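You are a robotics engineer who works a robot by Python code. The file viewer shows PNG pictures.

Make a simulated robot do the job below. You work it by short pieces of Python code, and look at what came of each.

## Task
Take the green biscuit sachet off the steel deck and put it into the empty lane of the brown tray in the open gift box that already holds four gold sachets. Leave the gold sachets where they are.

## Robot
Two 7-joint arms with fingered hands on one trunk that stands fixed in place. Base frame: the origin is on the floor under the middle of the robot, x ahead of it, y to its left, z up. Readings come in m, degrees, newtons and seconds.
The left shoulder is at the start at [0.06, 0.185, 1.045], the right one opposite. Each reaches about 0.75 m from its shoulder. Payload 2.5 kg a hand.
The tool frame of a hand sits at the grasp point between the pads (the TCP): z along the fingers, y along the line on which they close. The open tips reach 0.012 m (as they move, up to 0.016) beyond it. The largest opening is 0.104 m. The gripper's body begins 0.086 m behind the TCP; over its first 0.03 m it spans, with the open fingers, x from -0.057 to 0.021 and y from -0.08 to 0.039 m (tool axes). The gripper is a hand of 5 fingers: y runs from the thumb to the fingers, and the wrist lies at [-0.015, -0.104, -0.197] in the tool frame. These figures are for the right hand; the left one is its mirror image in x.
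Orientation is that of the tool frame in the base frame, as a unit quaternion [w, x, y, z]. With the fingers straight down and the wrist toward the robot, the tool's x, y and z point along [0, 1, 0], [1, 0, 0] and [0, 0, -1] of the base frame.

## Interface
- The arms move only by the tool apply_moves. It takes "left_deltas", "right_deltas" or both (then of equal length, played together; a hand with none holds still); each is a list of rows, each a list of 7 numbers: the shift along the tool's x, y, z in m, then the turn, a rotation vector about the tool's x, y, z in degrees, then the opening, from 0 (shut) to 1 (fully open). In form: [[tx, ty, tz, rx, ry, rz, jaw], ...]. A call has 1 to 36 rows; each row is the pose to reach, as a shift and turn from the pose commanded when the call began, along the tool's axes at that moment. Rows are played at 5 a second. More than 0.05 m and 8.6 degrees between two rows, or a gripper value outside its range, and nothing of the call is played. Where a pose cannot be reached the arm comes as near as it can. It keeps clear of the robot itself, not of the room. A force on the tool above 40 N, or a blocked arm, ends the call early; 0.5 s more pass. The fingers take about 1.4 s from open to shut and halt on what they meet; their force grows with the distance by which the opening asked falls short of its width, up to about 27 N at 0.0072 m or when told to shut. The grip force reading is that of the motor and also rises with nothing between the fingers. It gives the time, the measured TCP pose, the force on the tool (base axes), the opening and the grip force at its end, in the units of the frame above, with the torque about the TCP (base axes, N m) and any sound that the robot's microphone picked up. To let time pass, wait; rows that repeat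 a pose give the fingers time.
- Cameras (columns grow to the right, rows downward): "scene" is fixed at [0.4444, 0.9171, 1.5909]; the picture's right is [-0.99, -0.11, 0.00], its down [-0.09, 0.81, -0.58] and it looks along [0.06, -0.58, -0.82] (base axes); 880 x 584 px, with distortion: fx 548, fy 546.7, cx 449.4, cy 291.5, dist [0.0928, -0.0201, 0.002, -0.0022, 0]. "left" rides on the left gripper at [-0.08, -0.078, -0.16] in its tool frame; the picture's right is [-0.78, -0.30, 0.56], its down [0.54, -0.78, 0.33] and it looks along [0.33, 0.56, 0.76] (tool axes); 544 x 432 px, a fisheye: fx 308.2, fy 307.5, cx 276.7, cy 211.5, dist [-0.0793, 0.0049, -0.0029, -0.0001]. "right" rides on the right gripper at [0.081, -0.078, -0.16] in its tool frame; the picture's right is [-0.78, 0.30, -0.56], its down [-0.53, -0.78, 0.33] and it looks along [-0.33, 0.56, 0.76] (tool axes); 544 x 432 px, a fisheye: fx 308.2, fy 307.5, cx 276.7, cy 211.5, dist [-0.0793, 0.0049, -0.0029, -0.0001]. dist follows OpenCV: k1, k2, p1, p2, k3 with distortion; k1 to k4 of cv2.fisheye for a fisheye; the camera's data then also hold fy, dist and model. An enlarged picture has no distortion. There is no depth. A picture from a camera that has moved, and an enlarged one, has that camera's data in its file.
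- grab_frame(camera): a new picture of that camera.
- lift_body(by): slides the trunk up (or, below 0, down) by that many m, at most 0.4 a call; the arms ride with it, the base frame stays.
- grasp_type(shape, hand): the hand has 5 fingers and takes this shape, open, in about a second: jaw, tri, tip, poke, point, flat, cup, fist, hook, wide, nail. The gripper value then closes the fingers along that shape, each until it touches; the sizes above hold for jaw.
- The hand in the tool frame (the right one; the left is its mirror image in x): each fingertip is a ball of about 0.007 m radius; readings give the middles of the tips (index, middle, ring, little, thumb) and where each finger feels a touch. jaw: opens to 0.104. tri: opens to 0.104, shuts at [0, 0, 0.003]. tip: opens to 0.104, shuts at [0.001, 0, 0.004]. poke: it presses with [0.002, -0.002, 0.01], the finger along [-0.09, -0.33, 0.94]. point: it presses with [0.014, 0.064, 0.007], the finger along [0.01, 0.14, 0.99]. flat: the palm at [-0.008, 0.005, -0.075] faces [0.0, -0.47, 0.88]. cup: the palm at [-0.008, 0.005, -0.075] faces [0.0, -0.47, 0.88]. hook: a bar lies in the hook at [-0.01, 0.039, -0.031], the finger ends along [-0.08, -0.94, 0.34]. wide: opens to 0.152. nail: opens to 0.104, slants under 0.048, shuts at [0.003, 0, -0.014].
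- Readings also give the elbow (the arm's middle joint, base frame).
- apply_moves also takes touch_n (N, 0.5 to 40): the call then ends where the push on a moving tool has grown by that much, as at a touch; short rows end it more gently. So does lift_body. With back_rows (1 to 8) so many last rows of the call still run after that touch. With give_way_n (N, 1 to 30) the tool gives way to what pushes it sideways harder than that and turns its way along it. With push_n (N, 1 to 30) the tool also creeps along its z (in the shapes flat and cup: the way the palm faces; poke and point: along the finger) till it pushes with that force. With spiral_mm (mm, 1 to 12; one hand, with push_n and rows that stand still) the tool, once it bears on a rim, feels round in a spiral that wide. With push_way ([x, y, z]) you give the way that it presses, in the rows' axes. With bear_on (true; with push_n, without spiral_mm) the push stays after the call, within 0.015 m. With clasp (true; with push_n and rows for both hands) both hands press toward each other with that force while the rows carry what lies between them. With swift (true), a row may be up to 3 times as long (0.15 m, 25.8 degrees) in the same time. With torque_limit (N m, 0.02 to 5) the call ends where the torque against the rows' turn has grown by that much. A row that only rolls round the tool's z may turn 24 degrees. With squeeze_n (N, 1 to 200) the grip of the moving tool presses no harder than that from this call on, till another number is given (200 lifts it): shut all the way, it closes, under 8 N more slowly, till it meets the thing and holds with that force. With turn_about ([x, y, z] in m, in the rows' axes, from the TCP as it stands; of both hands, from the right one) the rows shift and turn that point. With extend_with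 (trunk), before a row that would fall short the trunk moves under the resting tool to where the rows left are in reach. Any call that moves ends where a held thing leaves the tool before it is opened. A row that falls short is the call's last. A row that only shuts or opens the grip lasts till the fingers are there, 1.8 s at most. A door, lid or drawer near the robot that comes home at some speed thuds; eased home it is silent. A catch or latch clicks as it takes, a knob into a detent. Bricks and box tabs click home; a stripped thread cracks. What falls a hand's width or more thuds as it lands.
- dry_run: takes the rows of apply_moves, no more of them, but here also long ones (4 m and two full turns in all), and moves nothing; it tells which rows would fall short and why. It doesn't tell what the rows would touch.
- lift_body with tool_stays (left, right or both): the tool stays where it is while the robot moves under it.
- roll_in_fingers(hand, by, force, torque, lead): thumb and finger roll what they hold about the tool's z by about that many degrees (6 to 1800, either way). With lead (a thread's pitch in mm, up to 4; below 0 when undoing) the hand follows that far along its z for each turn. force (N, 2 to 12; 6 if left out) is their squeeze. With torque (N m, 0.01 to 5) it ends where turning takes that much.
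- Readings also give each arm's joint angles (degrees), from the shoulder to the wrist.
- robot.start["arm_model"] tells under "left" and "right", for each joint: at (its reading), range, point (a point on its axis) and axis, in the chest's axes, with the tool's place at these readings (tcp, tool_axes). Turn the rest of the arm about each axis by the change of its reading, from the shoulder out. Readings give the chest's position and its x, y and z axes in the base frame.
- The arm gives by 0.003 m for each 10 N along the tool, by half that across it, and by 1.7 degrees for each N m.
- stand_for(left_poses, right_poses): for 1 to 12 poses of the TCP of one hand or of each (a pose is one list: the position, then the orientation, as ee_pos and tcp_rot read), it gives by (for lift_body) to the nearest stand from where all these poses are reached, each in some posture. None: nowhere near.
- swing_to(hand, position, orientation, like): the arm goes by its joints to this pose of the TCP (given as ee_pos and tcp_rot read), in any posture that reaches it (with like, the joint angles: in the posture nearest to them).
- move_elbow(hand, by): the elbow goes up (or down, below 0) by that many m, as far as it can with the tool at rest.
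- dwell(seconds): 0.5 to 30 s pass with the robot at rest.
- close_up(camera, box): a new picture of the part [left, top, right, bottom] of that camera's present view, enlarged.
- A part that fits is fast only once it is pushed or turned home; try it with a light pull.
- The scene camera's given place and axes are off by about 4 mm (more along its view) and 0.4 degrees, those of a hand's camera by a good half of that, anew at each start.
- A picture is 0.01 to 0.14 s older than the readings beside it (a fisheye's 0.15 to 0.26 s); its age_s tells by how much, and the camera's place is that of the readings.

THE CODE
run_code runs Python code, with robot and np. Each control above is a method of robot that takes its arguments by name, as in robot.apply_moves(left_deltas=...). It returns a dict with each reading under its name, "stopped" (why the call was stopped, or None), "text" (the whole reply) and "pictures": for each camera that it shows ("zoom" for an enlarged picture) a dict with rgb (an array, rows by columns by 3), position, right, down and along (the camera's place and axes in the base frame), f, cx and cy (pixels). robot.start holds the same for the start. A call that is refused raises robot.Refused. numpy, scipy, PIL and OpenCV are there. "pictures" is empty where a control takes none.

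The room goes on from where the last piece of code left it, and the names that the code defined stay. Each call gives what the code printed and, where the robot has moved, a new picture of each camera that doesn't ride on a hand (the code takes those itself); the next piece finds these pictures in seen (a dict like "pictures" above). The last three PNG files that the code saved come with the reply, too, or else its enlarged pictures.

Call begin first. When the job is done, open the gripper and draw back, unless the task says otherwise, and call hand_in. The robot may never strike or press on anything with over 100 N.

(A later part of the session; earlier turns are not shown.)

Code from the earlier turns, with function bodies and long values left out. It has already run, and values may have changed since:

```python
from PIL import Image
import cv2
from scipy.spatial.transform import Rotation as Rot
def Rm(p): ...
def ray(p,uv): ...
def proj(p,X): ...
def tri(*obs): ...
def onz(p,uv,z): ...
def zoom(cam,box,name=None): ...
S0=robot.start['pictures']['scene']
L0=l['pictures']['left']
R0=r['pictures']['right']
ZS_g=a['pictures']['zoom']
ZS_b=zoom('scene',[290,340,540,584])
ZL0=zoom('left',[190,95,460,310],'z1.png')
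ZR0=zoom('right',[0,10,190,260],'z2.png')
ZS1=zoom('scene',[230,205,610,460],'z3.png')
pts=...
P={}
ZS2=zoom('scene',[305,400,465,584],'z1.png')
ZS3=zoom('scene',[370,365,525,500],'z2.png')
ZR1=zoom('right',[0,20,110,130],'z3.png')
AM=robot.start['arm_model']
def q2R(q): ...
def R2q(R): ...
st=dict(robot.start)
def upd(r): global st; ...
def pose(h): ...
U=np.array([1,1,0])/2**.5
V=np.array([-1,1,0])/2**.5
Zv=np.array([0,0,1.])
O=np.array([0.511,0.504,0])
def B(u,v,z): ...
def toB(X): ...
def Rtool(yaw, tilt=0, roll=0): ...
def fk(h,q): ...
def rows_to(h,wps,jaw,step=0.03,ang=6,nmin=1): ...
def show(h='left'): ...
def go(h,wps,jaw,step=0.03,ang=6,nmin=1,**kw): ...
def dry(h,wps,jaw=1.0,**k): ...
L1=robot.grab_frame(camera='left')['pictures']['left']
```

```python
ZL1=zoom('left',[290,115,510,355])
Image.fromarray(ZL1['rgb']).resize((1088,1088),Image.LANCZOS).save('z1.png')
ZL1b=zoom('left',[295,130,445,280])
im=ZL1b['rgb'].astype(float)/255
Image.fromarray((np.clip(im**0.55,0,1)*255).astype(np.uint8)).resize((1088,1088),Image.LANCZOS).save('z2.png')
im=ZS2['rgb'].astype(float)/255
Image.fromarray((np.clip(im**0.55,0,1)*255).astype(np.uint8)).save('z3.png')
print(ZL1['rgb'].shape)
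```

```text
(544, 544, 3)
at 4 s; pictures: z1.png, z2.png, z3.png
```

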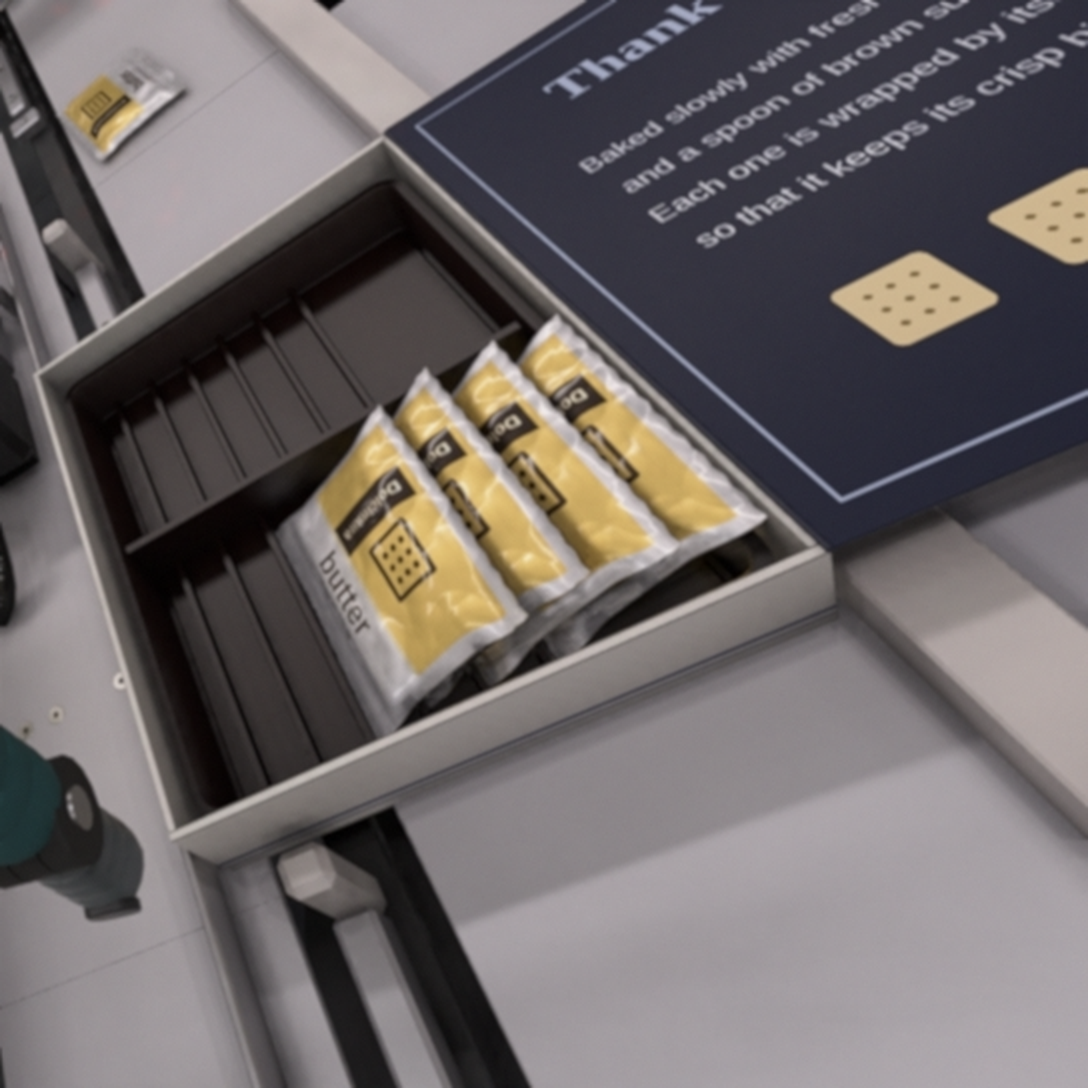

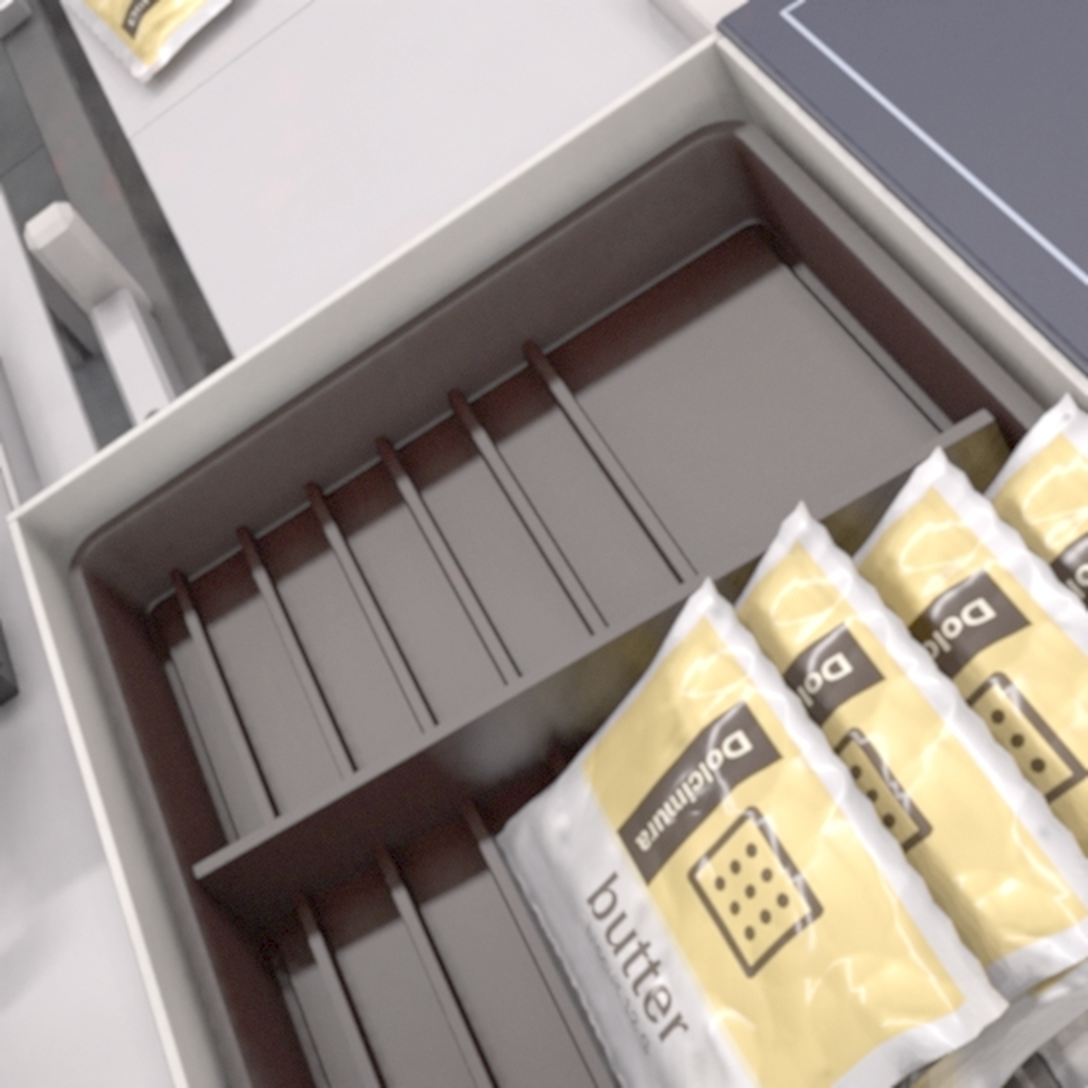

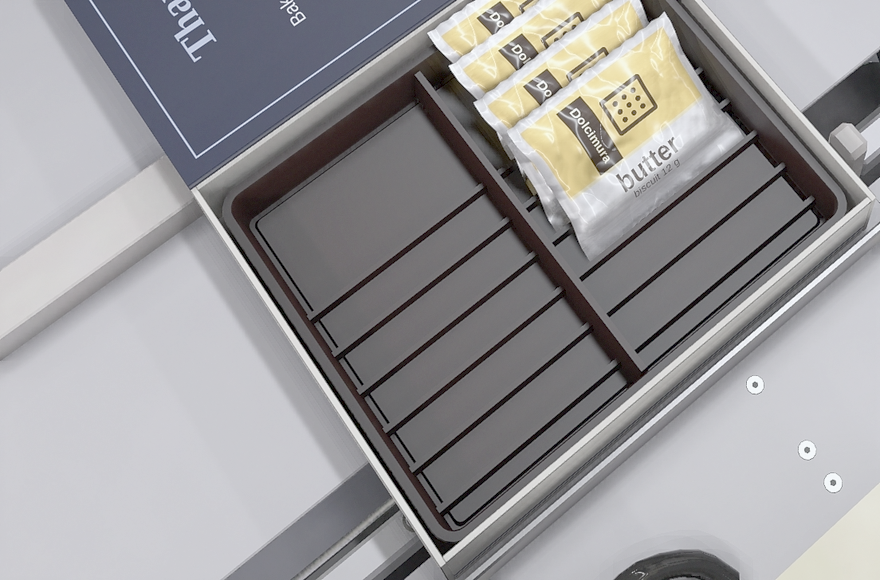

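```python
from scipy.optimize import least_squares
def h2(u,v): return ((u+.5)/2-.5,(v+.5)/2-.5)
for p in (S0,ZS_g,ZS_b,ZS1,ZS2,ZS3): p['cam']='scene'
for p in (L0,ZL0,L1,ZL1,ZL1b): p['cam']='left'
for p in (R0,ZR0,ZR1): p['cam']='right'
def baseR(p,ref): p['Rref']=Rm(ref)
for p in (S0,ZS_g,ZS_b,ZS1,ZS2,ZS3): baseR(p,S0)
for p in (L0,ZL0): baseR(p,L0)
for p in (L1,ZL1,ZL1b): baseR(p,L1)
for p in (R0,ZR0,ZR1): baseR(p,R0)
pts.update({
'h2':[(ZS2,(190,189)),(ZL1,h2(383,135)),(ZR0,(79,193))],
'h1':[(ZS3,(394,9)),(ZL1,h2(831,553)),(ZL0,(120,321)),(ZR0,(89,345))],
'fr':[(ZS3,(754,416)),(ZL1,h2(170,836))],
'fl':[(ZS2,(445,578)),(ZL1,h2(36,375))],
'div_h':[(ZS2,(418,73)),(ZL1b,h2(989,413))],
'div_f':[(ZS2,(644,368)),(ZL1b,h2(197,872))],
'rib1':[(ZS2,(309,316)),(ZL1b,h2(531,343))],
'rib6':[(ZS2,(438,510)),(ZL1b,h2(178,572))],
'g1f':[(ZS3,(153,193)),(ZL1,h2(556,316))],'g2f':[(ZS3,(183,238)),(ZL1,h2(494,341))],
'g3f':[(ZS3,(216,286)),(ZL1,h2(426,367))],'g4f':[(ZS3,(259,323)),(ZL1,h2(380,405))],
'g1n':[(ZS3,(361,46)),(ZL1,h2(766,518))],'g2n':[(ZS3,(392,86)),(ZL1,h2(678,543))],
'g3n':[(ZS3,(427,131)),(ZL1,h2(588,573))],'g4n':[(ZS3,(472,165)),(ZL1,h2(527,615))],
'g4b':[(ZS3,(371,499)),(ZL1,h2(275,531))],
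'i1':[(ZS1,(367,351)),(ZL1,h2(914,298)),(ZR0,(171,323))],
'i3':[(ZS1,(306,280)),(ZL0,(131,192)),(ZR0,(254,339))],
})
CAM={'scene':np.zeros(6),'left':np.zeros(6),'right':np.zeros(6)}
def corr(p,c=None):
    c=(c or CAM)[p['cam']];Rr=p['Rref'];q=dict(p)
    dR=Rot.from_rotvec(Rr@np.radians(c[3:])).as_matrix()
    q['position']=np.array(p['position'])+Rr@c[:3]
    for k in ('right','down','along'): q[k]=dR@np.array(p[k])
    return q
def bundle(verbose=True):
    global CAM,P
    names=list(pts)
    X0=np.array([tri(*pts[k])[0] for k in names])
    rays={k:[ray(p,uv) for p,uv in pts[k]] for k in names}
    sig={'scene':np.r_[.003,.003,.006,.3,.3,.3],'left':np.r_[.002,.002,.002,.2,.2,.2],'right':np.r_[.002,.002,.002,.2,.2,.2]}
    def res(x):
        c={'scene':x[:6],'left':x[6:12],'right':x[12:18]};X=x[18:].reshape(-1,3);out=[]
        cache={}
        for i,k in enumerate(names):
            for (p,uv),(o,d) in zip(pts[k],rays[k]):
                if id(p) not in cache:
                    cc=c[p['cam']];cache[id(p)]=(p['Rref']@cc[:3],Rot.from_rotvec(p['Rref']@np.radians(cc[3:])).as_matrix())
                t,dR=cache[id(p)]
                out.append(np.cross(X[i]-o-t,dR@d)/0.0008)
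        return np.r_[np.concatenate(out),np.concatenate([c[k]/sig[k] for k in c])]
    s=least_squares(res,np.r_[np.zeros(18),X0.ravel()],loss='soft_l1',x_scale='jac')
    CAM={'scene':s.x[:6],'left':s.x[6:12],'right':s.x[12:18]};print(CAM)
    for k in names:
        P[k],e=tri(*[(corr(p),uv) for p,uv in pts[k]])
        if verbose: print(k,P[k],toB(P[k]),e)
bundle()
```

```text
{'scene': array([ 0.    , -0.0025, -0.0011,  0.3073,  0.05  ,  0.3499]), 'left': array([ 0.0006,  0.0014, -0.0014, -0.0709,  0.1993,  0.02  ]), 'right': array([-0.0007, -0.0013,  0.0011,  0.2023, -0.0595, -0.0443])}
A [0.5846 0.2911 0.7582] [-0.0985 -0.2026  0.7582] [0.0004, 0.0002, 0.0003]
B [0.5163 0.27   0.7577] [-0.1618 -0.1692  0.7577] [0.0006, 0.0005, 0.001]
C [0.4889 0.3595 0.7566] [-0.1178 -0.0866  0.7566] [0.0003, 0.0006, 0.0007]
D [0.5571 0.3814 0.758 ] [-0.0541 -0.1193  0.758 ] [0.0008, 0.0001, 0.0008]
s1 [0.5292 0.1482 0.7541] [-0.2387 -0.2645  0.7541] [0.0002, 0.0009, 0.001]
s2 [0.6519 0.2952 0.7542] [-0.048  -0.2473  0.7542] [0.0004, 0.0003, 0.0006]
s3 [0.3196 0.366  0.7516] [-0.2329  0.0378  0.7516] [0.0001, 0.0001]
lid1 [0.6506 0.357  0.79  ] [-0.0052 -0.2027  0.79  ] [0.0005, 0.0009, 0.0005]
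lid2 [0.8205 0.5267 0.7907] [ 0.2349 -0.2028  0.7907] [0.0005, 0.0003, 0.0007]
h1 [0.5117 0.4977 0.7949] [-0.004  -0.005   0.7949] [0.001, 0.0004, 0.0015, 0.001]
h2 [0.6804 0.6672 0.7966] [ 0.2352 -0.0044  0.7966] [0.0005, 0.0007, 0.0003]
rail [0.3007 0.281  0.7748] [-0.3064 -0.009   0.7748] [0.0001, 0.0001]
fr [0.373  0.6384 0.7956] [-0.0025  0.1926  0.7956] [0.0001, 0.0001]
fl [0.5414 0.809  0.7924] [0.2372 0.1942 0.7924] [0.0018, 0.0018]
div_h [0.5916 0.5944 0.7789] [0.1209 0.007  0.7789] [0.0002, 0.0002]
div_f [0.4689 0.7176 0.7781] [0.1212 0.1808 0.7781] [0.0002, 0.0002]
rib1 [0.623  0.7067 0.7595] [0.2225 0.0641 0.7595] [0.0002, 0.0002]
rib6 [0.551  0.7797 0.7583] [0.2233 0.1667 0.7583] [0.0001, 0.0001]
g1f [0.5883 0.5785 0.7897] [ 0.1073 -0.002   0.7897] [0.0004, 0.0004]
g2f [0.5748 0.5947 0.7921] [0.1093 0.019  0.7921] [0.0001, 0.0001]
g3f [0.5597 0.6126 0.7962] [0.1112 0.0423 0.7962] [0.0, 0.0]
g4f [0.5427 0.624  0.7956] [0.1073 0.0625 0.7956] [0.0003, 0.0003]
g1n [0.5221 0.5121 0.7886] [ 0.0135 -0.0021  0.7886] [0.0001, 0.0001]
g2n [0.5085 0.5288 0.7923] [0.0158 0.0193 0.7923] [0.0001, 0.0001]
g3n [0.4934 0.5467 0.7952] [0.0177 0.0426 0.7952] [0.0001, 0.0001]
g4n [0.4761 0.5583 0.7959] [0.0137 0.0631 0.7959] [0.0001, 0.0001]
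g4b [0.4996 0.6678 0.7572] [0.1078 0.1239 0.7572] [0.0002, 0.0002]
i1 [0.5911 0.4916 0.7958] [ 0.0479 -0.0654  0.7958] [0.0002, 0.0003, 0.0002]
i3 [0.6471 0.4358 0.7929] [ 0.048  -0.1444  0.7929] [0.0004, 0.0004, 0.0004]
at 4 s; pictures: none, as the robot has not moved
```

```python
Gc=np.mean([P[k] for k in 'ABCD'],axis=0);print(Gc)
Rg=Rtool(17.1,0)
go('left',[([Gc[0],Gc[1],0.88],Rg)],1.0)
upd(robot.grasp_type(shape='tri',hand='left'));print(st['left_fingertips'],st['left_finger_gap'])
for j in (0.85,0.68,0.86):
    upd(robot.apply_moves(left_deltas=[[0,0,0,0,0,0,j]]*3));print(j,st['left_fingertips'],st['left_finger_gap'],st['left_wrist_force'])
L2=robot.grab_frame(camera='left')['pictures']['left']
Image.fromarray(L2['rgb']).resize((1088,864),Image.LANCZOS).save('z1.png')
```

```text
[0.5367 0.3255 0.7576]
t 6.3 stop None p [0.5351 0.3259 0.8797] box [-0.1089 -0.143   0.8797] y [0.9563 0.2923 0.0024] z [ 0.0032 -0.0024 -1.    ] F [0.2, 0.4, 0.6] gap 0.1037 grip 0.0 q [-51.5, 123.8, 43.0, 93.9, 77.7, -51.6, 58.4] elbow [0.1952, 0.4037, 1.1339] chest [0.0032, 0.0023, 1.0444]
[[-0.0086, 0.0586, 0.0038], [0.0092, 0.0593, 0.0041], [0.025, -0.007, -0.053], [0.0357, -0.0087, -0.0569], [0.0002, -0.0593, 0.0019]] 0.1021
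0.85 [[-0.0095, 0.0505, 0.0039], [0.0077, 0.0507, 0.0038], [0.0253, -0.0067, -0.0552], [0.0352, -0.0081, -0.0613], [0.0003, -0.0519, 0.0025]] 0.0878 [0.8, -0.4, -0.4]
0.68 [[-0.0087, 0.0421, 0.0043], [0.0087, 0.0423, 0.0037], [0.0253, -0.0067, -0.0552], [0.0352, -0.0081, -0.0613], [-0.0008, -0.0423, 0.0044]] 0.0735 [0.2, -0.6, -0.5]
0.86 [[-0.008, 0.0516, 0.0042], [0.0094, 0.0522, 0.0038], [0.0253, -0.0067, -0.0552], [0.0352, -0.0081, -0.0613], [0.0006, -0.053, 0.0035]] 0.0926 [0.6, 0.2, -1.1]
at 11 s; pictures: scene, z1.png
```

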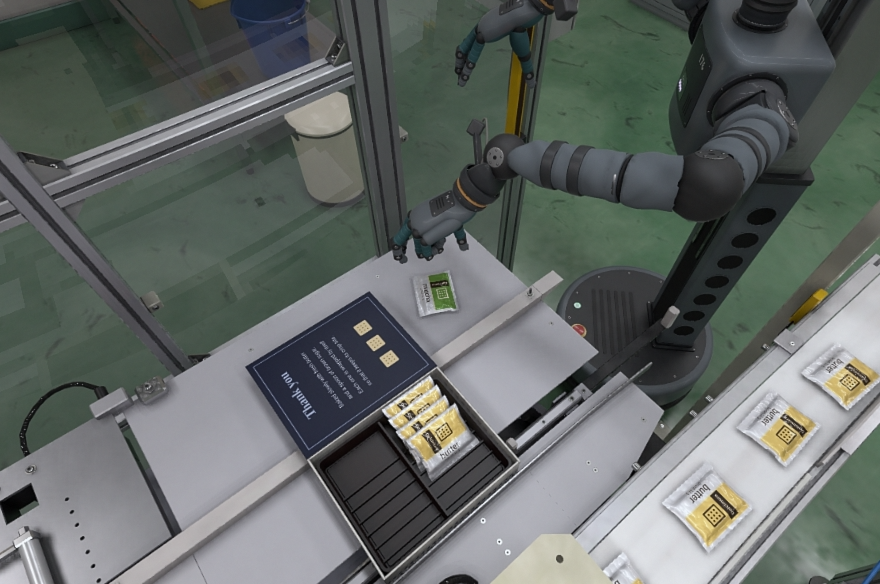

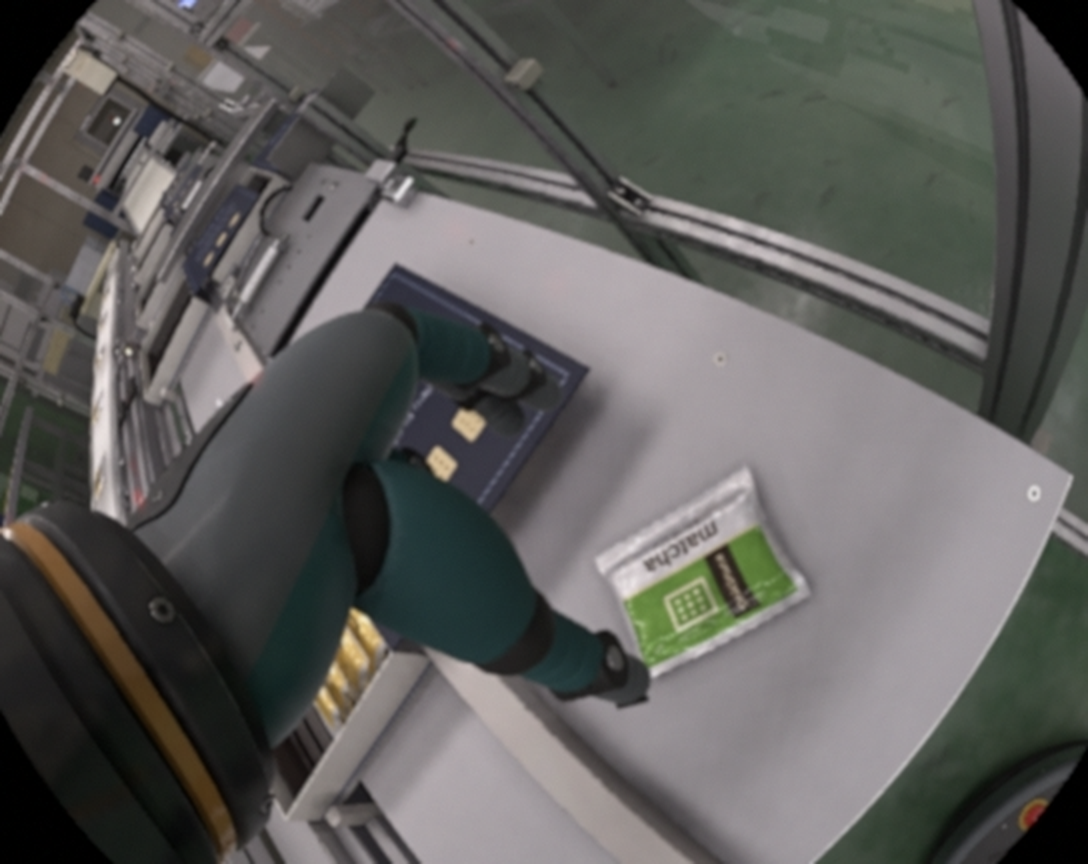

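```python
ZL2=zoom('left',[280,215,420,355])
go('left',[([Gc[0],Gc[1],0.79],Rg)],0.86,step=0.015)
upd(robot.dwell(seconds=0.6));show()
L3=robot.grab_frame(camera='left')['pictures']['left']
ZL3=zoom('left',[220,160,420,360])
for p in (L2,ZL2): p['cam']='left';baseR(p,L2)
for p in (L3,ZL3): p['cam']='left';baseR(p,L3)
def draw(p,Xs,name,scale=2,gamma=1):
    im=cv2.resize(p['rgb'],None,fx=scale,fy=scale,interpolation=cv2.INTER_CUBIC)
    if gamma!=1: im=(255*(im/255.)**gamma).astype(np.uint8)
    if len(Xs):
      for u in proj(corr(p),Xs):
        c=((u+.5)*scale-.5).round().astype(int);cv2.drawMarker(im,(int(c[0]),int(c[1])),(255,0,0),cv2.MARKER_CROSS,10,1)
    Image.fromarray(im).save(name)
def tips(h='left'):
    p,R=pose(h);return np.array(st[h+'_fingertips'])@R.T+p
draw(ZL2,[P[k] for k in 'ABCD'],'z1.png')
draw(ZL3,[P[k] for k in 'ABCD']+list(tips()),'z2.png')
```

```text
t 12.4 stop None p [0.5372 0.3259 0.7905] box [-0.1074 -0.1445  0.7905] y [ 0.9563  0.2923 -0.0008] z [-0.002  0.004 -1.   ] F [-0.6, 0.1, 0.3] gap 0.0926 grip 0.2 q [-58.7, 131.0, 29.9, 92.2, 67.7, -35.6, 74.8] elbow [0.2259, 0.3794, 1.1267] chest [0.0035, 0.0021, 1.0443]
t 13.2 stop None p [0.5372 0.3257 0.7906] box [-0.1076 -0.1446  0.7906] y [0.9567 0.2911 0.0008] z [-0.0008  0.0056 -1.    ] F [0.2, -0.4, -0.3] gap 0.0926 grip 0.0 q [-58.8, 131.0, 30.0, 92.2, 67.7, -35.7, 74.8] elbow [0.2259, 0.3794, 1.1267] chest [0.0034, 0.0021, 1.0443]
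at 13 s; pictures: scene, z1.png, z2.png
```

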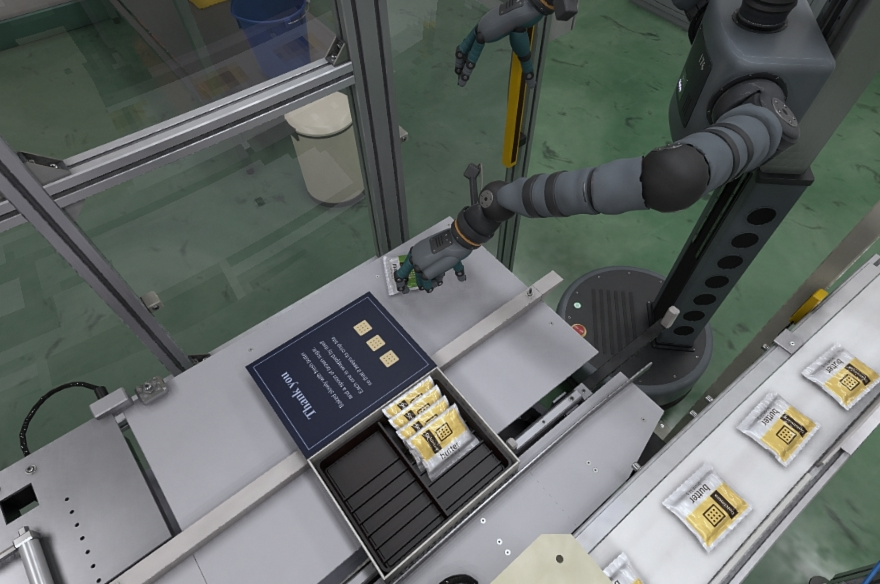

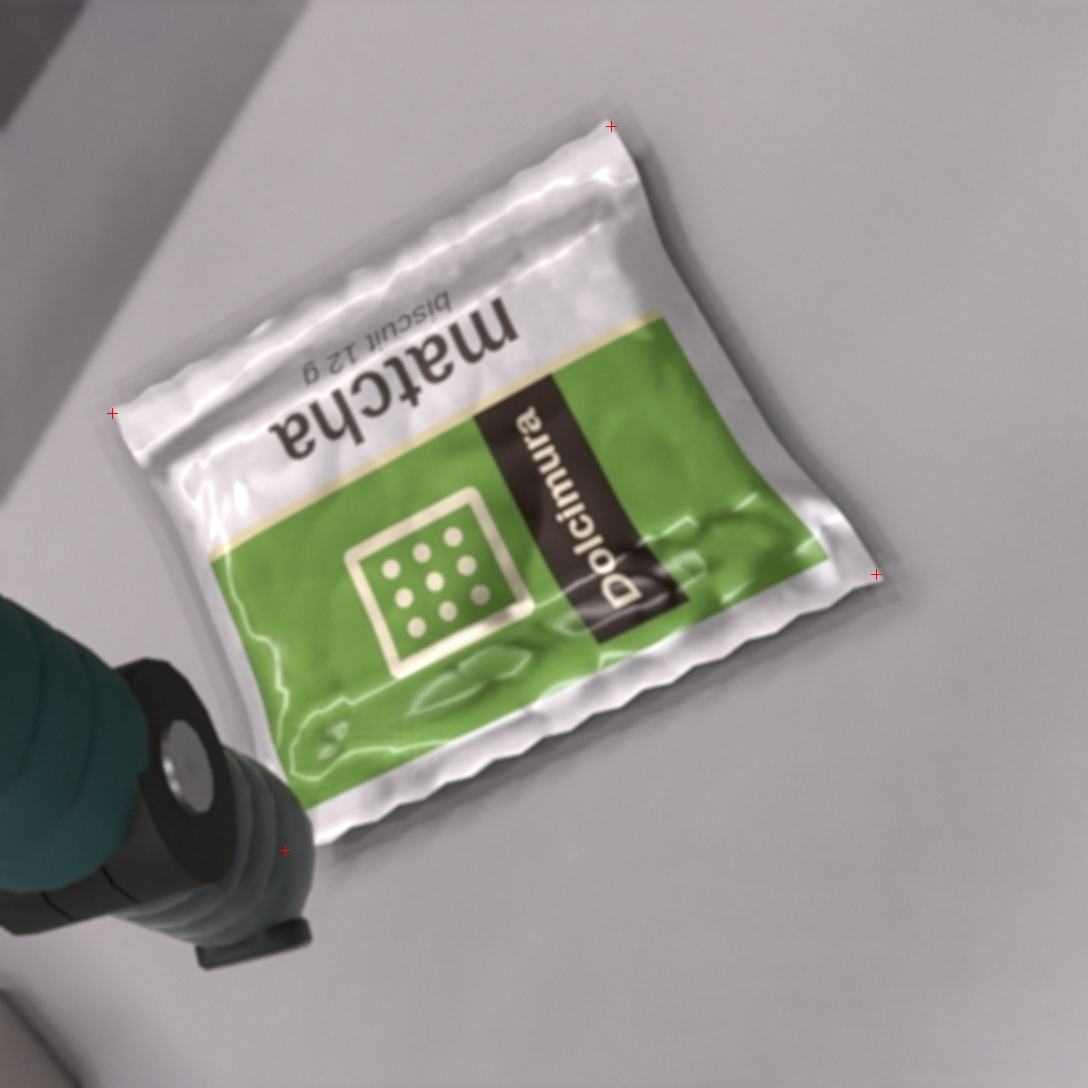

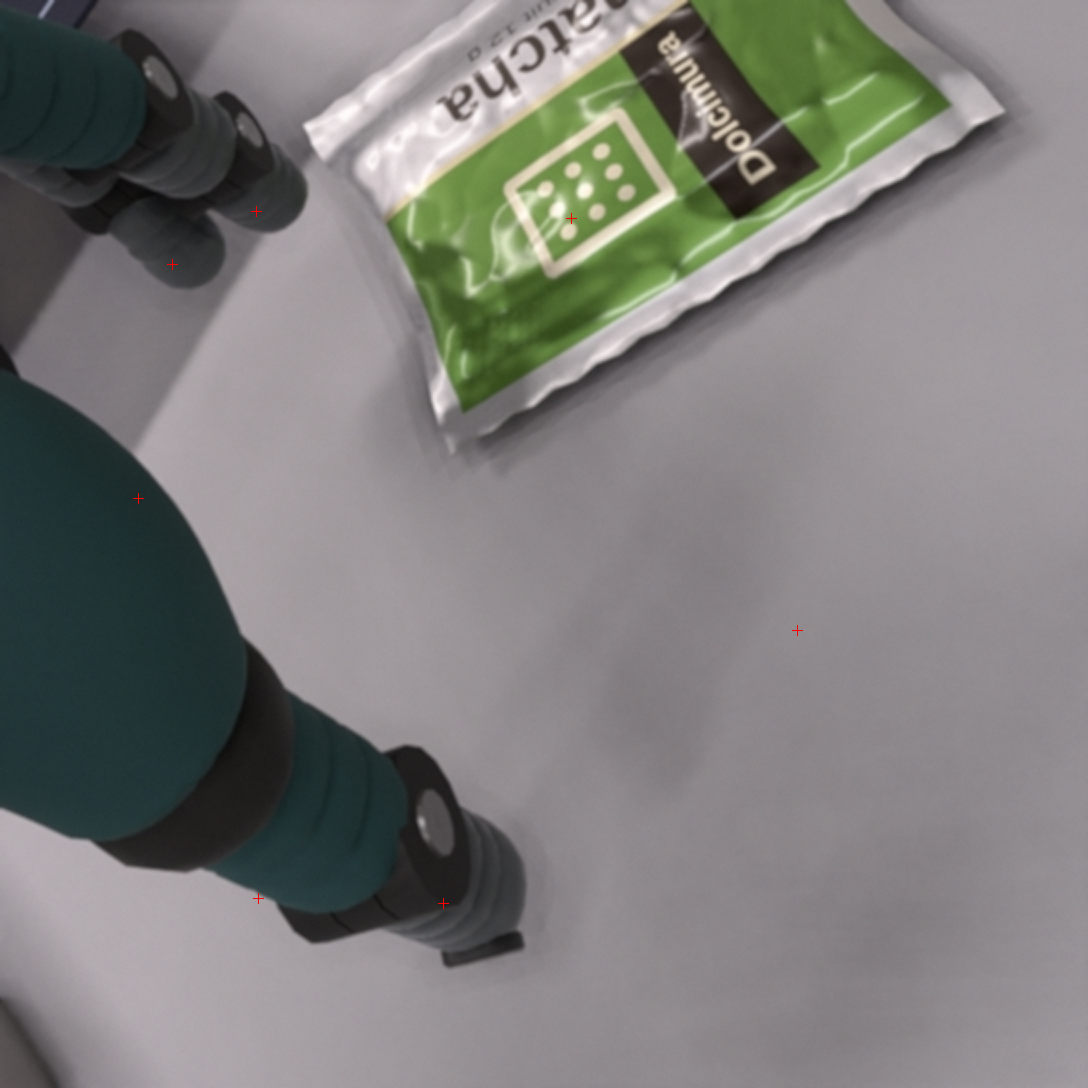

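```python
print(st['text'])
for k,uv in {'D':(305,126),'C':(453,448),'B':(1003,110)}.items():
    X=onz(corr(ZL3),h2(*uv),0.7576);print(k,X,X-P[k])
go('left',[([Gc[0],Gc[1]+0.01,0.88],Rg)],0.86,step=0.02)
upd(robot.dwell(seconds=1.0))
def grabL():
    p=robot.grab_frame(camera='left')['pictures']['left'];p['cam']='left';baseR(p,p);return p
def zoomL(box,ref):
    p=zoom('left',box);p['cam']='left';baseR(p,ref);return p
def zoomS(box):
    p=zoom('scene',box);p['cam']='scene';baseR(p,S0);return p
L4=grabL()
upd(robot.dwell(seconds=2.0))
L5=grabL()
Image.fromarray(np.hstack([L4['rgb'],L5['rgb']])).save('z1.png')
ZS4=zoomS([345,220,485,325]);Image.fromarray(ZS4['rgb']).save('z2.png')
ZL5=zoomL([320,160,480,320],L5);draw(ZL5,[],'z3.png')
```

```text
t: 13.2
left_ee_pos: [0.5372, 0.3257, 0.7906]
left_tcp_rot: [-0.002, 0.595, 0.803, 0.002]
left_wrist_force: [0.2, -0.4, -0.3]
left_mean force: [-0.11, 0.19, -0.06]
left_moment: [-0.01, 0.01, 0.01]
left_finger_gap: 0.0926
left_grip_force: 0.0
left_shape: tri
left_fingertips: [[-0.008, 0.0516, 0.0042], [0.0094, 0.0522, 0.0038], [0.0253, -0.0067, -0.0552], [0.0352, -0.0081, -0.0613], [0.0006, -0.053, 0.0035]]
left_joint angles: [-58.8, 131.0, 30.0, 92.2, 67.7, -35.7, 74.8]
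left_elbow: [0.2259, 0.3794, 1.1267]
right_ee_pos: [0.4547, 0.0673, 1.0305]
right_tcp_rot: [0.0, 0.707, 0.708, -0.001]
right_wrist_force: [0.3, 0.5, -0.1]
right_mean force: [-0.08, 0.11, 0.48]
right_moment: [-0.01, 0.02, 0.01]
right_finger_gap: 0.1038
right_grip_force: 0.1
right_shape: jaw
right_fingertips: [[0.0063, 0.0581, 0.0027], [-0.0109, 0.0589, 0.0039], [-0.0286, 0.059, -0.0001], [-0.0431, 0.0571, -0.0195], [0.0003, -0.0589, 0.0018]]
right_joint angles: [124.4, 6.5, -91.9, 85.1, -92.5, 87.5, -101.3]
right_elbow: [0.2828, -0.1962, 1.1971]
trunk travel left (down, up): [-0.6, 0.25]
chest position: [0.0034, 0.0021, 1.0443]
chest axes: [[1.0, 0.0, -0.0041], [0.0, 1.0, -0.0018], [0.0041, 0.0018, 1.0]]
D [0.6211 0.3401 0.7576] [ 0.064  -0.0413 -0.0004]
C [0.552  0.3169 0.7576] [ 0.0631 -0.0426  0.001 ]
B [0.5803 0.2279 0.7576] [ 0.064  -0.0421 -0.0001]
t 14.6 stop None p [0.5369 0.336  0.881 ] box [-0.1005 -0.1371  0.881 ] y [ 0.9572  0.2896 -0.0024] z [-0.0004 -0.0072 -1.    ] F [-0.5, -0.8, 0.8] gap 0.0926 grip 0.1 q [-45.0, 128.2, 31.0, 91.9, 84.8, -44.4, 56.6] elbow [0.1954, 0.3911, 1.1566] chest [0.0033, 0.0022, 1.0443]
at 18 s; pictures: scene, z1.png, z2.png, z3.png
```

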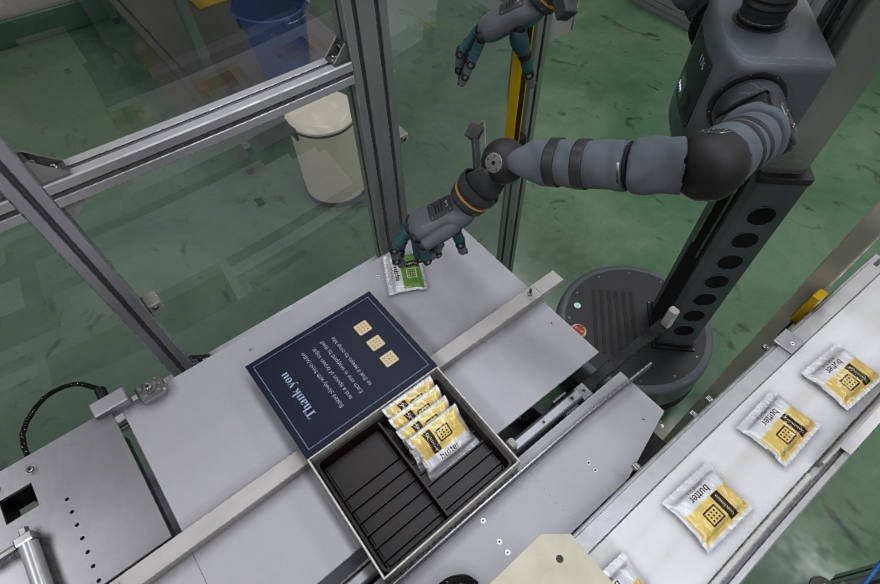

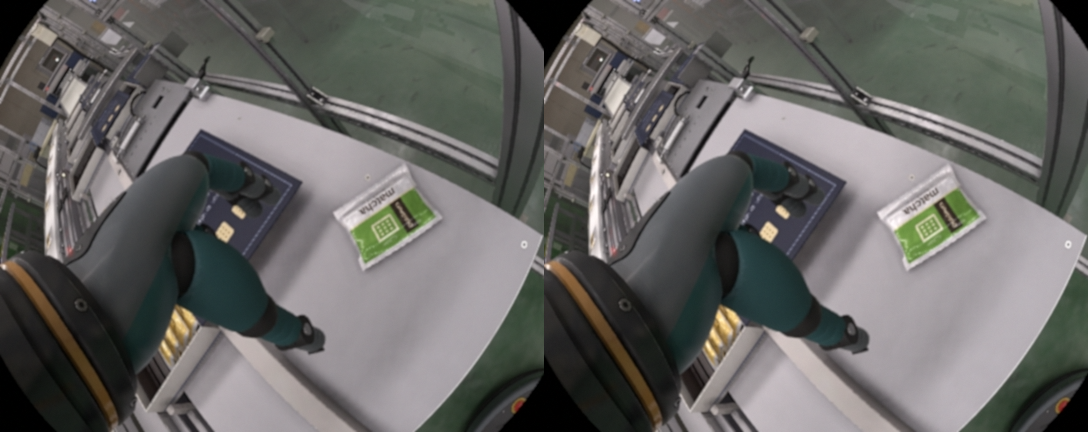

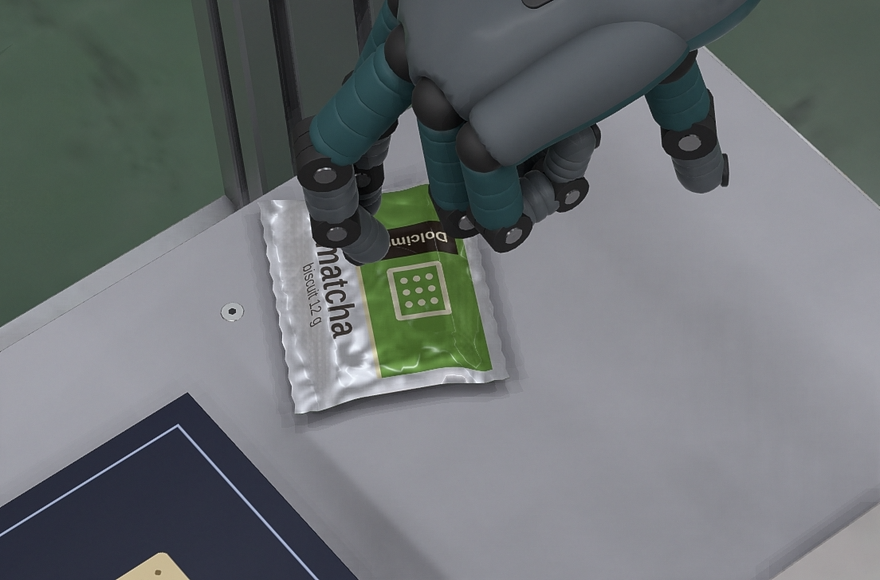

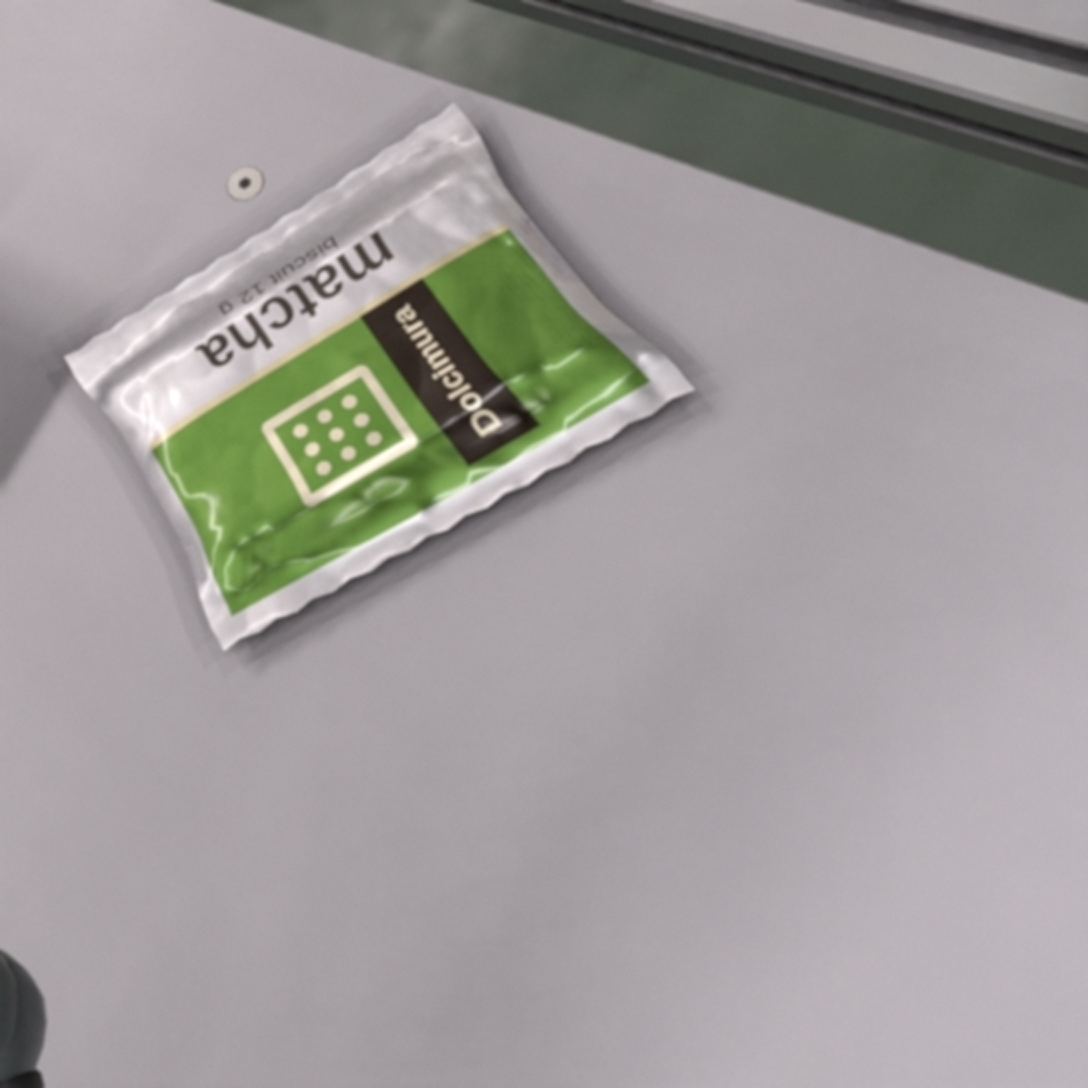

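```python
pts.update({'A2':[(ZS4,(260,200)),(ZL5,h2(455,102))],'C2':[(ZS4,(509,378)),(ZL5,h2(224,650)),(ZL3,h2(453,448))],'D2':[(ZS4,(296,413)),(ZL5,h2(64,356)),(ZL3,h2(305,126))]})
pts['s2']+= [(ZS4,(232,312)),(ZL5,h2(245,183))]
pts['A']+=[(ZL2,h2(610,120))];pts['B']+=[(ZL2,h2(882,579))];pts['D']+=[(ZL2,h2(113,413))]
bundle(False)
for k in ['A','B','C','D','A2','C2','D2','s2','div_h','div_f','rib1','rib6']: print(k,P[k],toB(P[k]))
zc=np.mean([P[k][2] for k in ('A2','C2','D2')])
Q={k:onz(corr(ZL5),h2(*uv),zc) for k,uv in {'A':(455,102),'B':(695,391),'C':(224,650),'D':(64,356)}.items()}
print(Q);Gc=np.mean(list(Q.values()),axis=0)
d=(Q['A']-Q['D']+Q['B']-Q['C']);yaw=np.degrees(np.arctan2(d[1],d[0]))+90;print(Gc,yaw)
Rg=Rtool(yaw,0)
r=dry('left',[([Gc[0],Gc[1],0.86],Rg),([Gc[0],Gc[1],0.76],Rg)],0.86)
print(robot.stand_for(left_poses=[[float(Gc[0]),float(Gc[1]),z]+R2q(Rg) for z in (0.76,0.86)])['text'])
```

```text
{'scene': array([-0.0002, -0.0028, -0.0003,  0.3041,  0.0904,  0.3811]), 'left': array([ 0.0002,  0.0015, -0.0016, -0.0732,  0.2881,  0.0576]), 'right': array([-0.0006, -0.0011,  0.001 ,  0.1495, -0.071 , -0.0358])}
A [0.5845 0.2908 0.7583] [-0.0988 -0.2027  0.7583]
B [0.5157 0.2696 0.7577] [-0.1625 -0.1691  0.7577]
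C [0.4885 0.3592 0.7566] [-0.1183 -0.0865  0.7566]
D [0.5567 0.381  0.758 ] [-0.0547 -0.1193  0.758 ]
A2 [0.6484 0.2499 0.7604] [-0.0825 -0.2768  0.7604]
C2 [0.5509 0.3168 0.7585] [-0.1042 -0.1606  0.7585]
D2 [0.6203 0.3394 0.7591] [-0.0391 -0.1937  0.7591]
s2 [0.6512 0.2948 0.7538] [-0.0488 -0.247   0.7538]
div_h [0.5912 0.5939 0.7791] [0.1203 0.0069 0.7791]
div_f [0.4687 0.7171 0.7783] [0.1208 0.1806 0.7783]
rib1 [0.6228 0.706  0.7596] [0.2219 0.0638 0.7596]
rib6 [0.5509 0.7791 0.7584] [0.2227 0.1663 0.7584]
{'A': array([0.6487, 0.25  , 0.7593]), 'B': array([0.5784, 0.2277, 0.7593]), 'C': array([0.55  , 0.3168, 0.7593]), 'D': array([0.6202, 0.3396, 0.7593])}
[0.5993 0.2835 0.7593] 17.669208316492785
left hand would fall short: row 6, 7 (row 6: joint 1, 2 at its end (1 is at the shoulder); short by 0.013 m and 0.0 degrees; another posture of the arm reaches the last pose; with extend_with the robot looks for a place from which the rows are in reach)
left fingertips at the last pose, as now bent (base frame): [[0.652, 0.294, 0.755], [0.646, 0.31, 0.755], [0.585, 0.307, 0.814], [0.581, 0.317, 0.822], [0.549, 0.269, 0.755]]
by: 0.0
at 18 s; pictures: scene
```

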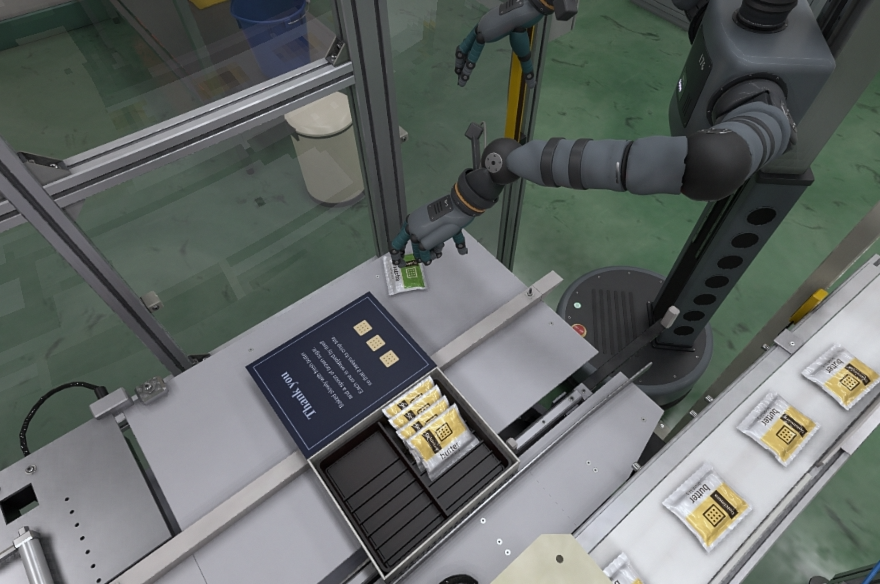

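```python
rng_=np.array(AM['left']['range'])
def fkw(q,cz=None):
    c=np.array(st['chest position'],float);A_=np.array(st['chest axes']).T
    if cz is not None: c[2]=cz
    p,R,o=fk('left',q);return c+A_@p,A_@R,[c+A_@x for x in o]
def ik(p,R,q0,cz=None,ez=None):
    def f(q):
        pp,RR,o=fkw(q,cz)
        r=np.r_[(pp-p)*1000,np.degrees(Rot.from_matrix(RR.T@R).as_rotvec())*3,(q-q0)*0.002]
        if ez is not None: r=np.r_[r,(o[3][2]-ez)*100]
        return r
    s=least_squares(f,np.clip(q0,rng_[:,0]+1.1,rng_[:,1]-1.1),bounds=(rng_[:,0]+1,rng_[:,1]-1))
    return s.x,np.linalg.norm(s.fun[:6]),fkw(s.x,cz)[2][3]
print(fkw(st['left_joint angles'])[0],pose('left')[0])
q0=np.array([60,40,-40,70,60,-60,50.])
for name,p,R,cz in [('pick',np.r_[Gc[:2],0.765],Rg,1.0445),('pick',np.r_[Gc[:2],0.765],Rg,0.98),('hover',np.r_[Gc[:2],0.88],Rg,1.0445),('mid',np.array([0.42,0.42,0.98]),Rg,1.0445),('start',np.array([0.33,0.372,0.9957]),Rtool(0),1.0445),('place',B(0.172,0.12,0.8),Rtool(45,35),0.9)]:
    for dz in (-0.12,-0.06,0,0.04):
        q,e,el=ik(p,R,q0,cz,cz+dz);print(name,cz,dz,q.round(0),round(e,2),el)
```

```text
[0.5336 0.3335 0.8826] [0.5366 0.3348 0.8811]
pick 1.0445 -0.12 [ 54.  36. -42.  71.  33. -71.  39.] 0.0 [0.2516 0.3341 0.9245]
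pick 1.0445 -0.06 [ 72.  44. -77.  71.  49. -61.  52.] 0.0 [0.2582 0.3595 0.9845]
pick 1.0445 0 [  92.   43. -113.   71.   64.  -48.   63.] 0.0 [0.2703 0.3557 1.0445]
pick 1.0445 0.04 [ 104.   37. -136.   71.   75.  -37.   69.] 0.0 [0.2816 0.3356 1.0845]
pick 0.98 -0.12 [ 55.  30. -27.  74.  25. -85.  29.] 0.0 [0.2658 0.314  0.86  ]
pick 0.98 -0.06 [ 71.  43. -60.  74.  46. -74.  44.] 0.0 [0.2601 0.3574 0.92  ]
pick 0.98 0 [ 91.  46. -95.  74.  62. -61.  54.] 0.0 [0.2608 0.3667 0.98  ]
pick 0.98 0.04 [ 104.   44. -117.   74.   73.  -52.   59.] 0.0 [0.2639 0.3587 1.02  ]
hover 1.0445 -0.12 [ 58.  17.  -6.  74.   8. -95.  14.] 0.0 [0.2901 0.2629 0.9246]
hover 1.0445 -0.06 [ 71.  39. -47.  74.  42. -84.  38.] 0.0 [0.2703 0.3448 0.9845]
hover 1.0445 0 [ 89.  46. -81.  74.  60. -72.  48.] 0.0 [0.2619 0.3655 1.0445]
hover 1.0445 0.04 [ 103.   46. -104.   74.   72.  -63.   52.] 0.0 [0.2592 0.3641 1.0845]
mid 1.0445 -0.12 [  47.   58.    7.  102.   50. -114.   17.] 0.7 [0.1752 0.416  0.963 ]
mid 1.0445 -0.06 [  46.   67.    1.  102.   58. -107.   23.] 0.0 [0.1506 0.4329 0.9845]
mid 1.0445 0 [ 68.  84. -37. 102.  74. -90.  30.] 0.0 [0.103  0.4522 1.0445]
mid 1.0445 0.04 [ 169.   84. -146.  102.   81.  -80.   32.] 0.09 [0.0843 0.452  1.0811]
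start 1.0445 -0.12 [ 169.  102. -122.  120.   88. -102.   20.] 1.48 [0.063  0.4524 1.0034]
start 1.0445 -0.06 [ 169.  102. -122.  119.   88. -102.   20.] 0.4 [0.0635 0.4527 1.0055]
start 1.0445 0 [105. 100. -66. 119.  94. -90.  20.] 0.0 [0.0282 0.4536 1.0445]
start 1.0445 0.04 [ 69. 107. -38. 119. 101. -78.  18.] 0.0 [0.0016 0.446  1.0845]
place 0.9 -0.12 [ 68.  47.  17.  31.   8. -34.  -8.] 2.33 [0.2326 0.3874 0.8493]
place 0.9 -0.06 [ 69.  48.  16.  29.   8. -33.  -8.] 0.58 [0.2332 0.3884 0.8555]
place 0.9 0 [ 90.  63. -88.  28.  62. -21.  28.] 0.0 [0.2005 0.4164 0.9   ]
place 0.9 0.04 [ 108.   59. -146.   28.   97.  -11.   35.] 0.17 [0.2084 0.4095 0.9299]
at 18 s; pictures: none, as the robot has not moved
```

```python
pm=np.array([0.42,0.44,0.97])
r=dry('left',[(pm,Rg)],0.86)
if 'every row' in r['text']:
    go('left',[(pm,Rg)],0.86)
qa=np.array(st['left_joint angles'])
pt=np.array([0.47,0.42,0.95])
qb,e,el=ik(pt,Rg,np.array([55,55,-20,90,50,-95,30.]),None,0.98);print(qb,e,el)
for s in np.linspace(0,1,9):
    p,R,o=fkw(qa+(qb-qa)*s);print(round(s,2),p,R[:,2],o[3])
```

```text
every row is in reach
left fingertips at the last pose, as now bent (base frame): [[0.472, 0.449, 0.966], [0.466, 0.465, 0.966], [0.405, 0.462, 1.025], [0.401, 0.472, 1.032], [0.369, 0.424, 0.966]]
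t 19.7 stop None p [0.4199 0.4393 0.9704] box [-0.1102  0.0187  0.9704] y [ 0.952   0.306  -0.0012] z [-0.0016  0.0012 -1.    ] F [-0.4, -0.4, -0.5] gap 0.0926 grip 0.1 q [-0.2, 94.4, 23.1, 100.7, 80.4, -79.3, 29.3] elbow [0.0796, 0.4509, 1.0718] chest [0.0027, 0.0028, 1.0442]
[ 52.018   62.2978 -11.8085  93.3993  53.1607 -98.7519  21.3371] 2.798550457564373e-05 [0.1735 0.4226 0.98  ]
0.0 [0.4165 0.4374 0.9718] [ 0.0001  0.0039 -1.    ] [0.0782 0.454  1.0725]
0.12 [0.4129 0.4516 0.9652] [ 0.0062 -0.0058 -1.    ] [0.0776 0.4554 1.0544]
0.25 [0.4123 0.4603 0.9574] [ 0.0086 -0.0173 -0.9998] [0.0813 0.4552 1.0366]
0.38 [0.415  0.4638 0.9497] [ 0.0083 -0.0284 -0.9996] [0.089  0.4535 1.02  ]
0.5 [0.4212 0.4624 0.9432] [ 0.0061 -0.0367 -0.9993] [0.1005 0.4503 1.0054]
0.62 [0.4304 0.4568 0.9391] [ 0.003  -0.04   -0.9992] [0.1154 0.4455 0.9936]
0.75 [0.4421 0.4474 0.9384] [ 0.     -0.036  -0.9994] [0.133  0.4393 0.9851]
0.88 [0.4556 0.4349 0.9419] [-0.0015 -0.0231 -0.9998] [0.1526 0.4316 0.9805]
1.0 [0.47 0.42 0.95] [-0.  0. -1.] [0.1735 0.4226 0.98  ]
at 20 s; pictures: scene
```

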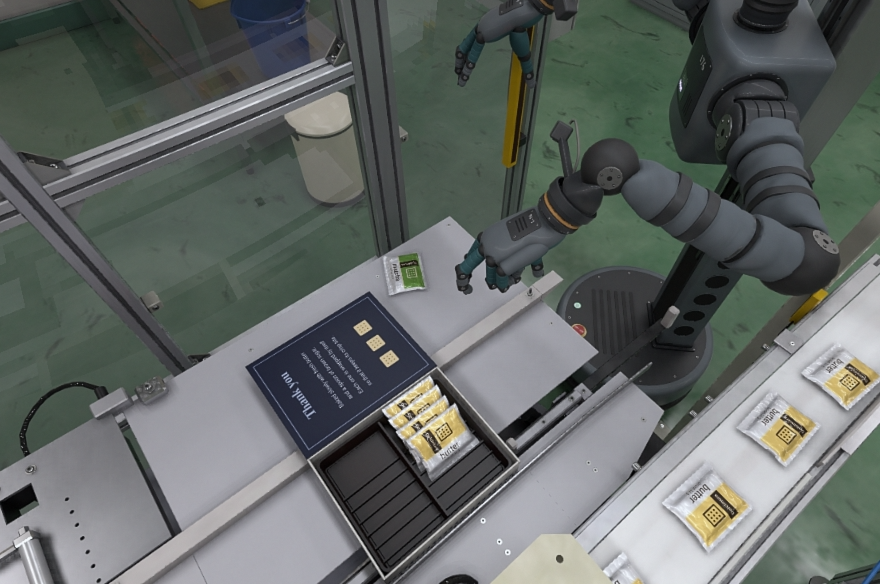

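```python
upd(robot.swing_to(hand='left',position=[float(x) for x in pt],orientation=R2q(Rg),like=[float(x) for x in qb]));show()
r=dry('left',[([Gc[0],Gc[1],0.88],Rg),([Gc[0],Gc[1],0.76],Rg)],0.86)
```

```text
t 21.9 stop None p [0.4706 0.4193 0.9506] box [-0.0885 -0.0313  0.9506] y [ 0.9525  0.3045 -0.0004] z [ 0.0004 -0.0028 -1.    ] F [0.1, 0.3, 0.0] gap 0.0926 grip 0.1 q [51.4, 63.4, -11.7, 94.8, 54.3, -98.6, 22.5] elbow [0.1705, 0.4246, 0.9826] chest [0.0041, 0.002, 1.0451]
every row is in reach
left fingertips at the last pose, as now bent (base frame): [[0.651, 0.293, 0.755], [0.645, 0.309, 0.755], [0.584, 0.306, 0.814], [0.58, 0.316, 0.821], [0.548, 0.269, 0.755]]
at 22 s; pictures: scene
```

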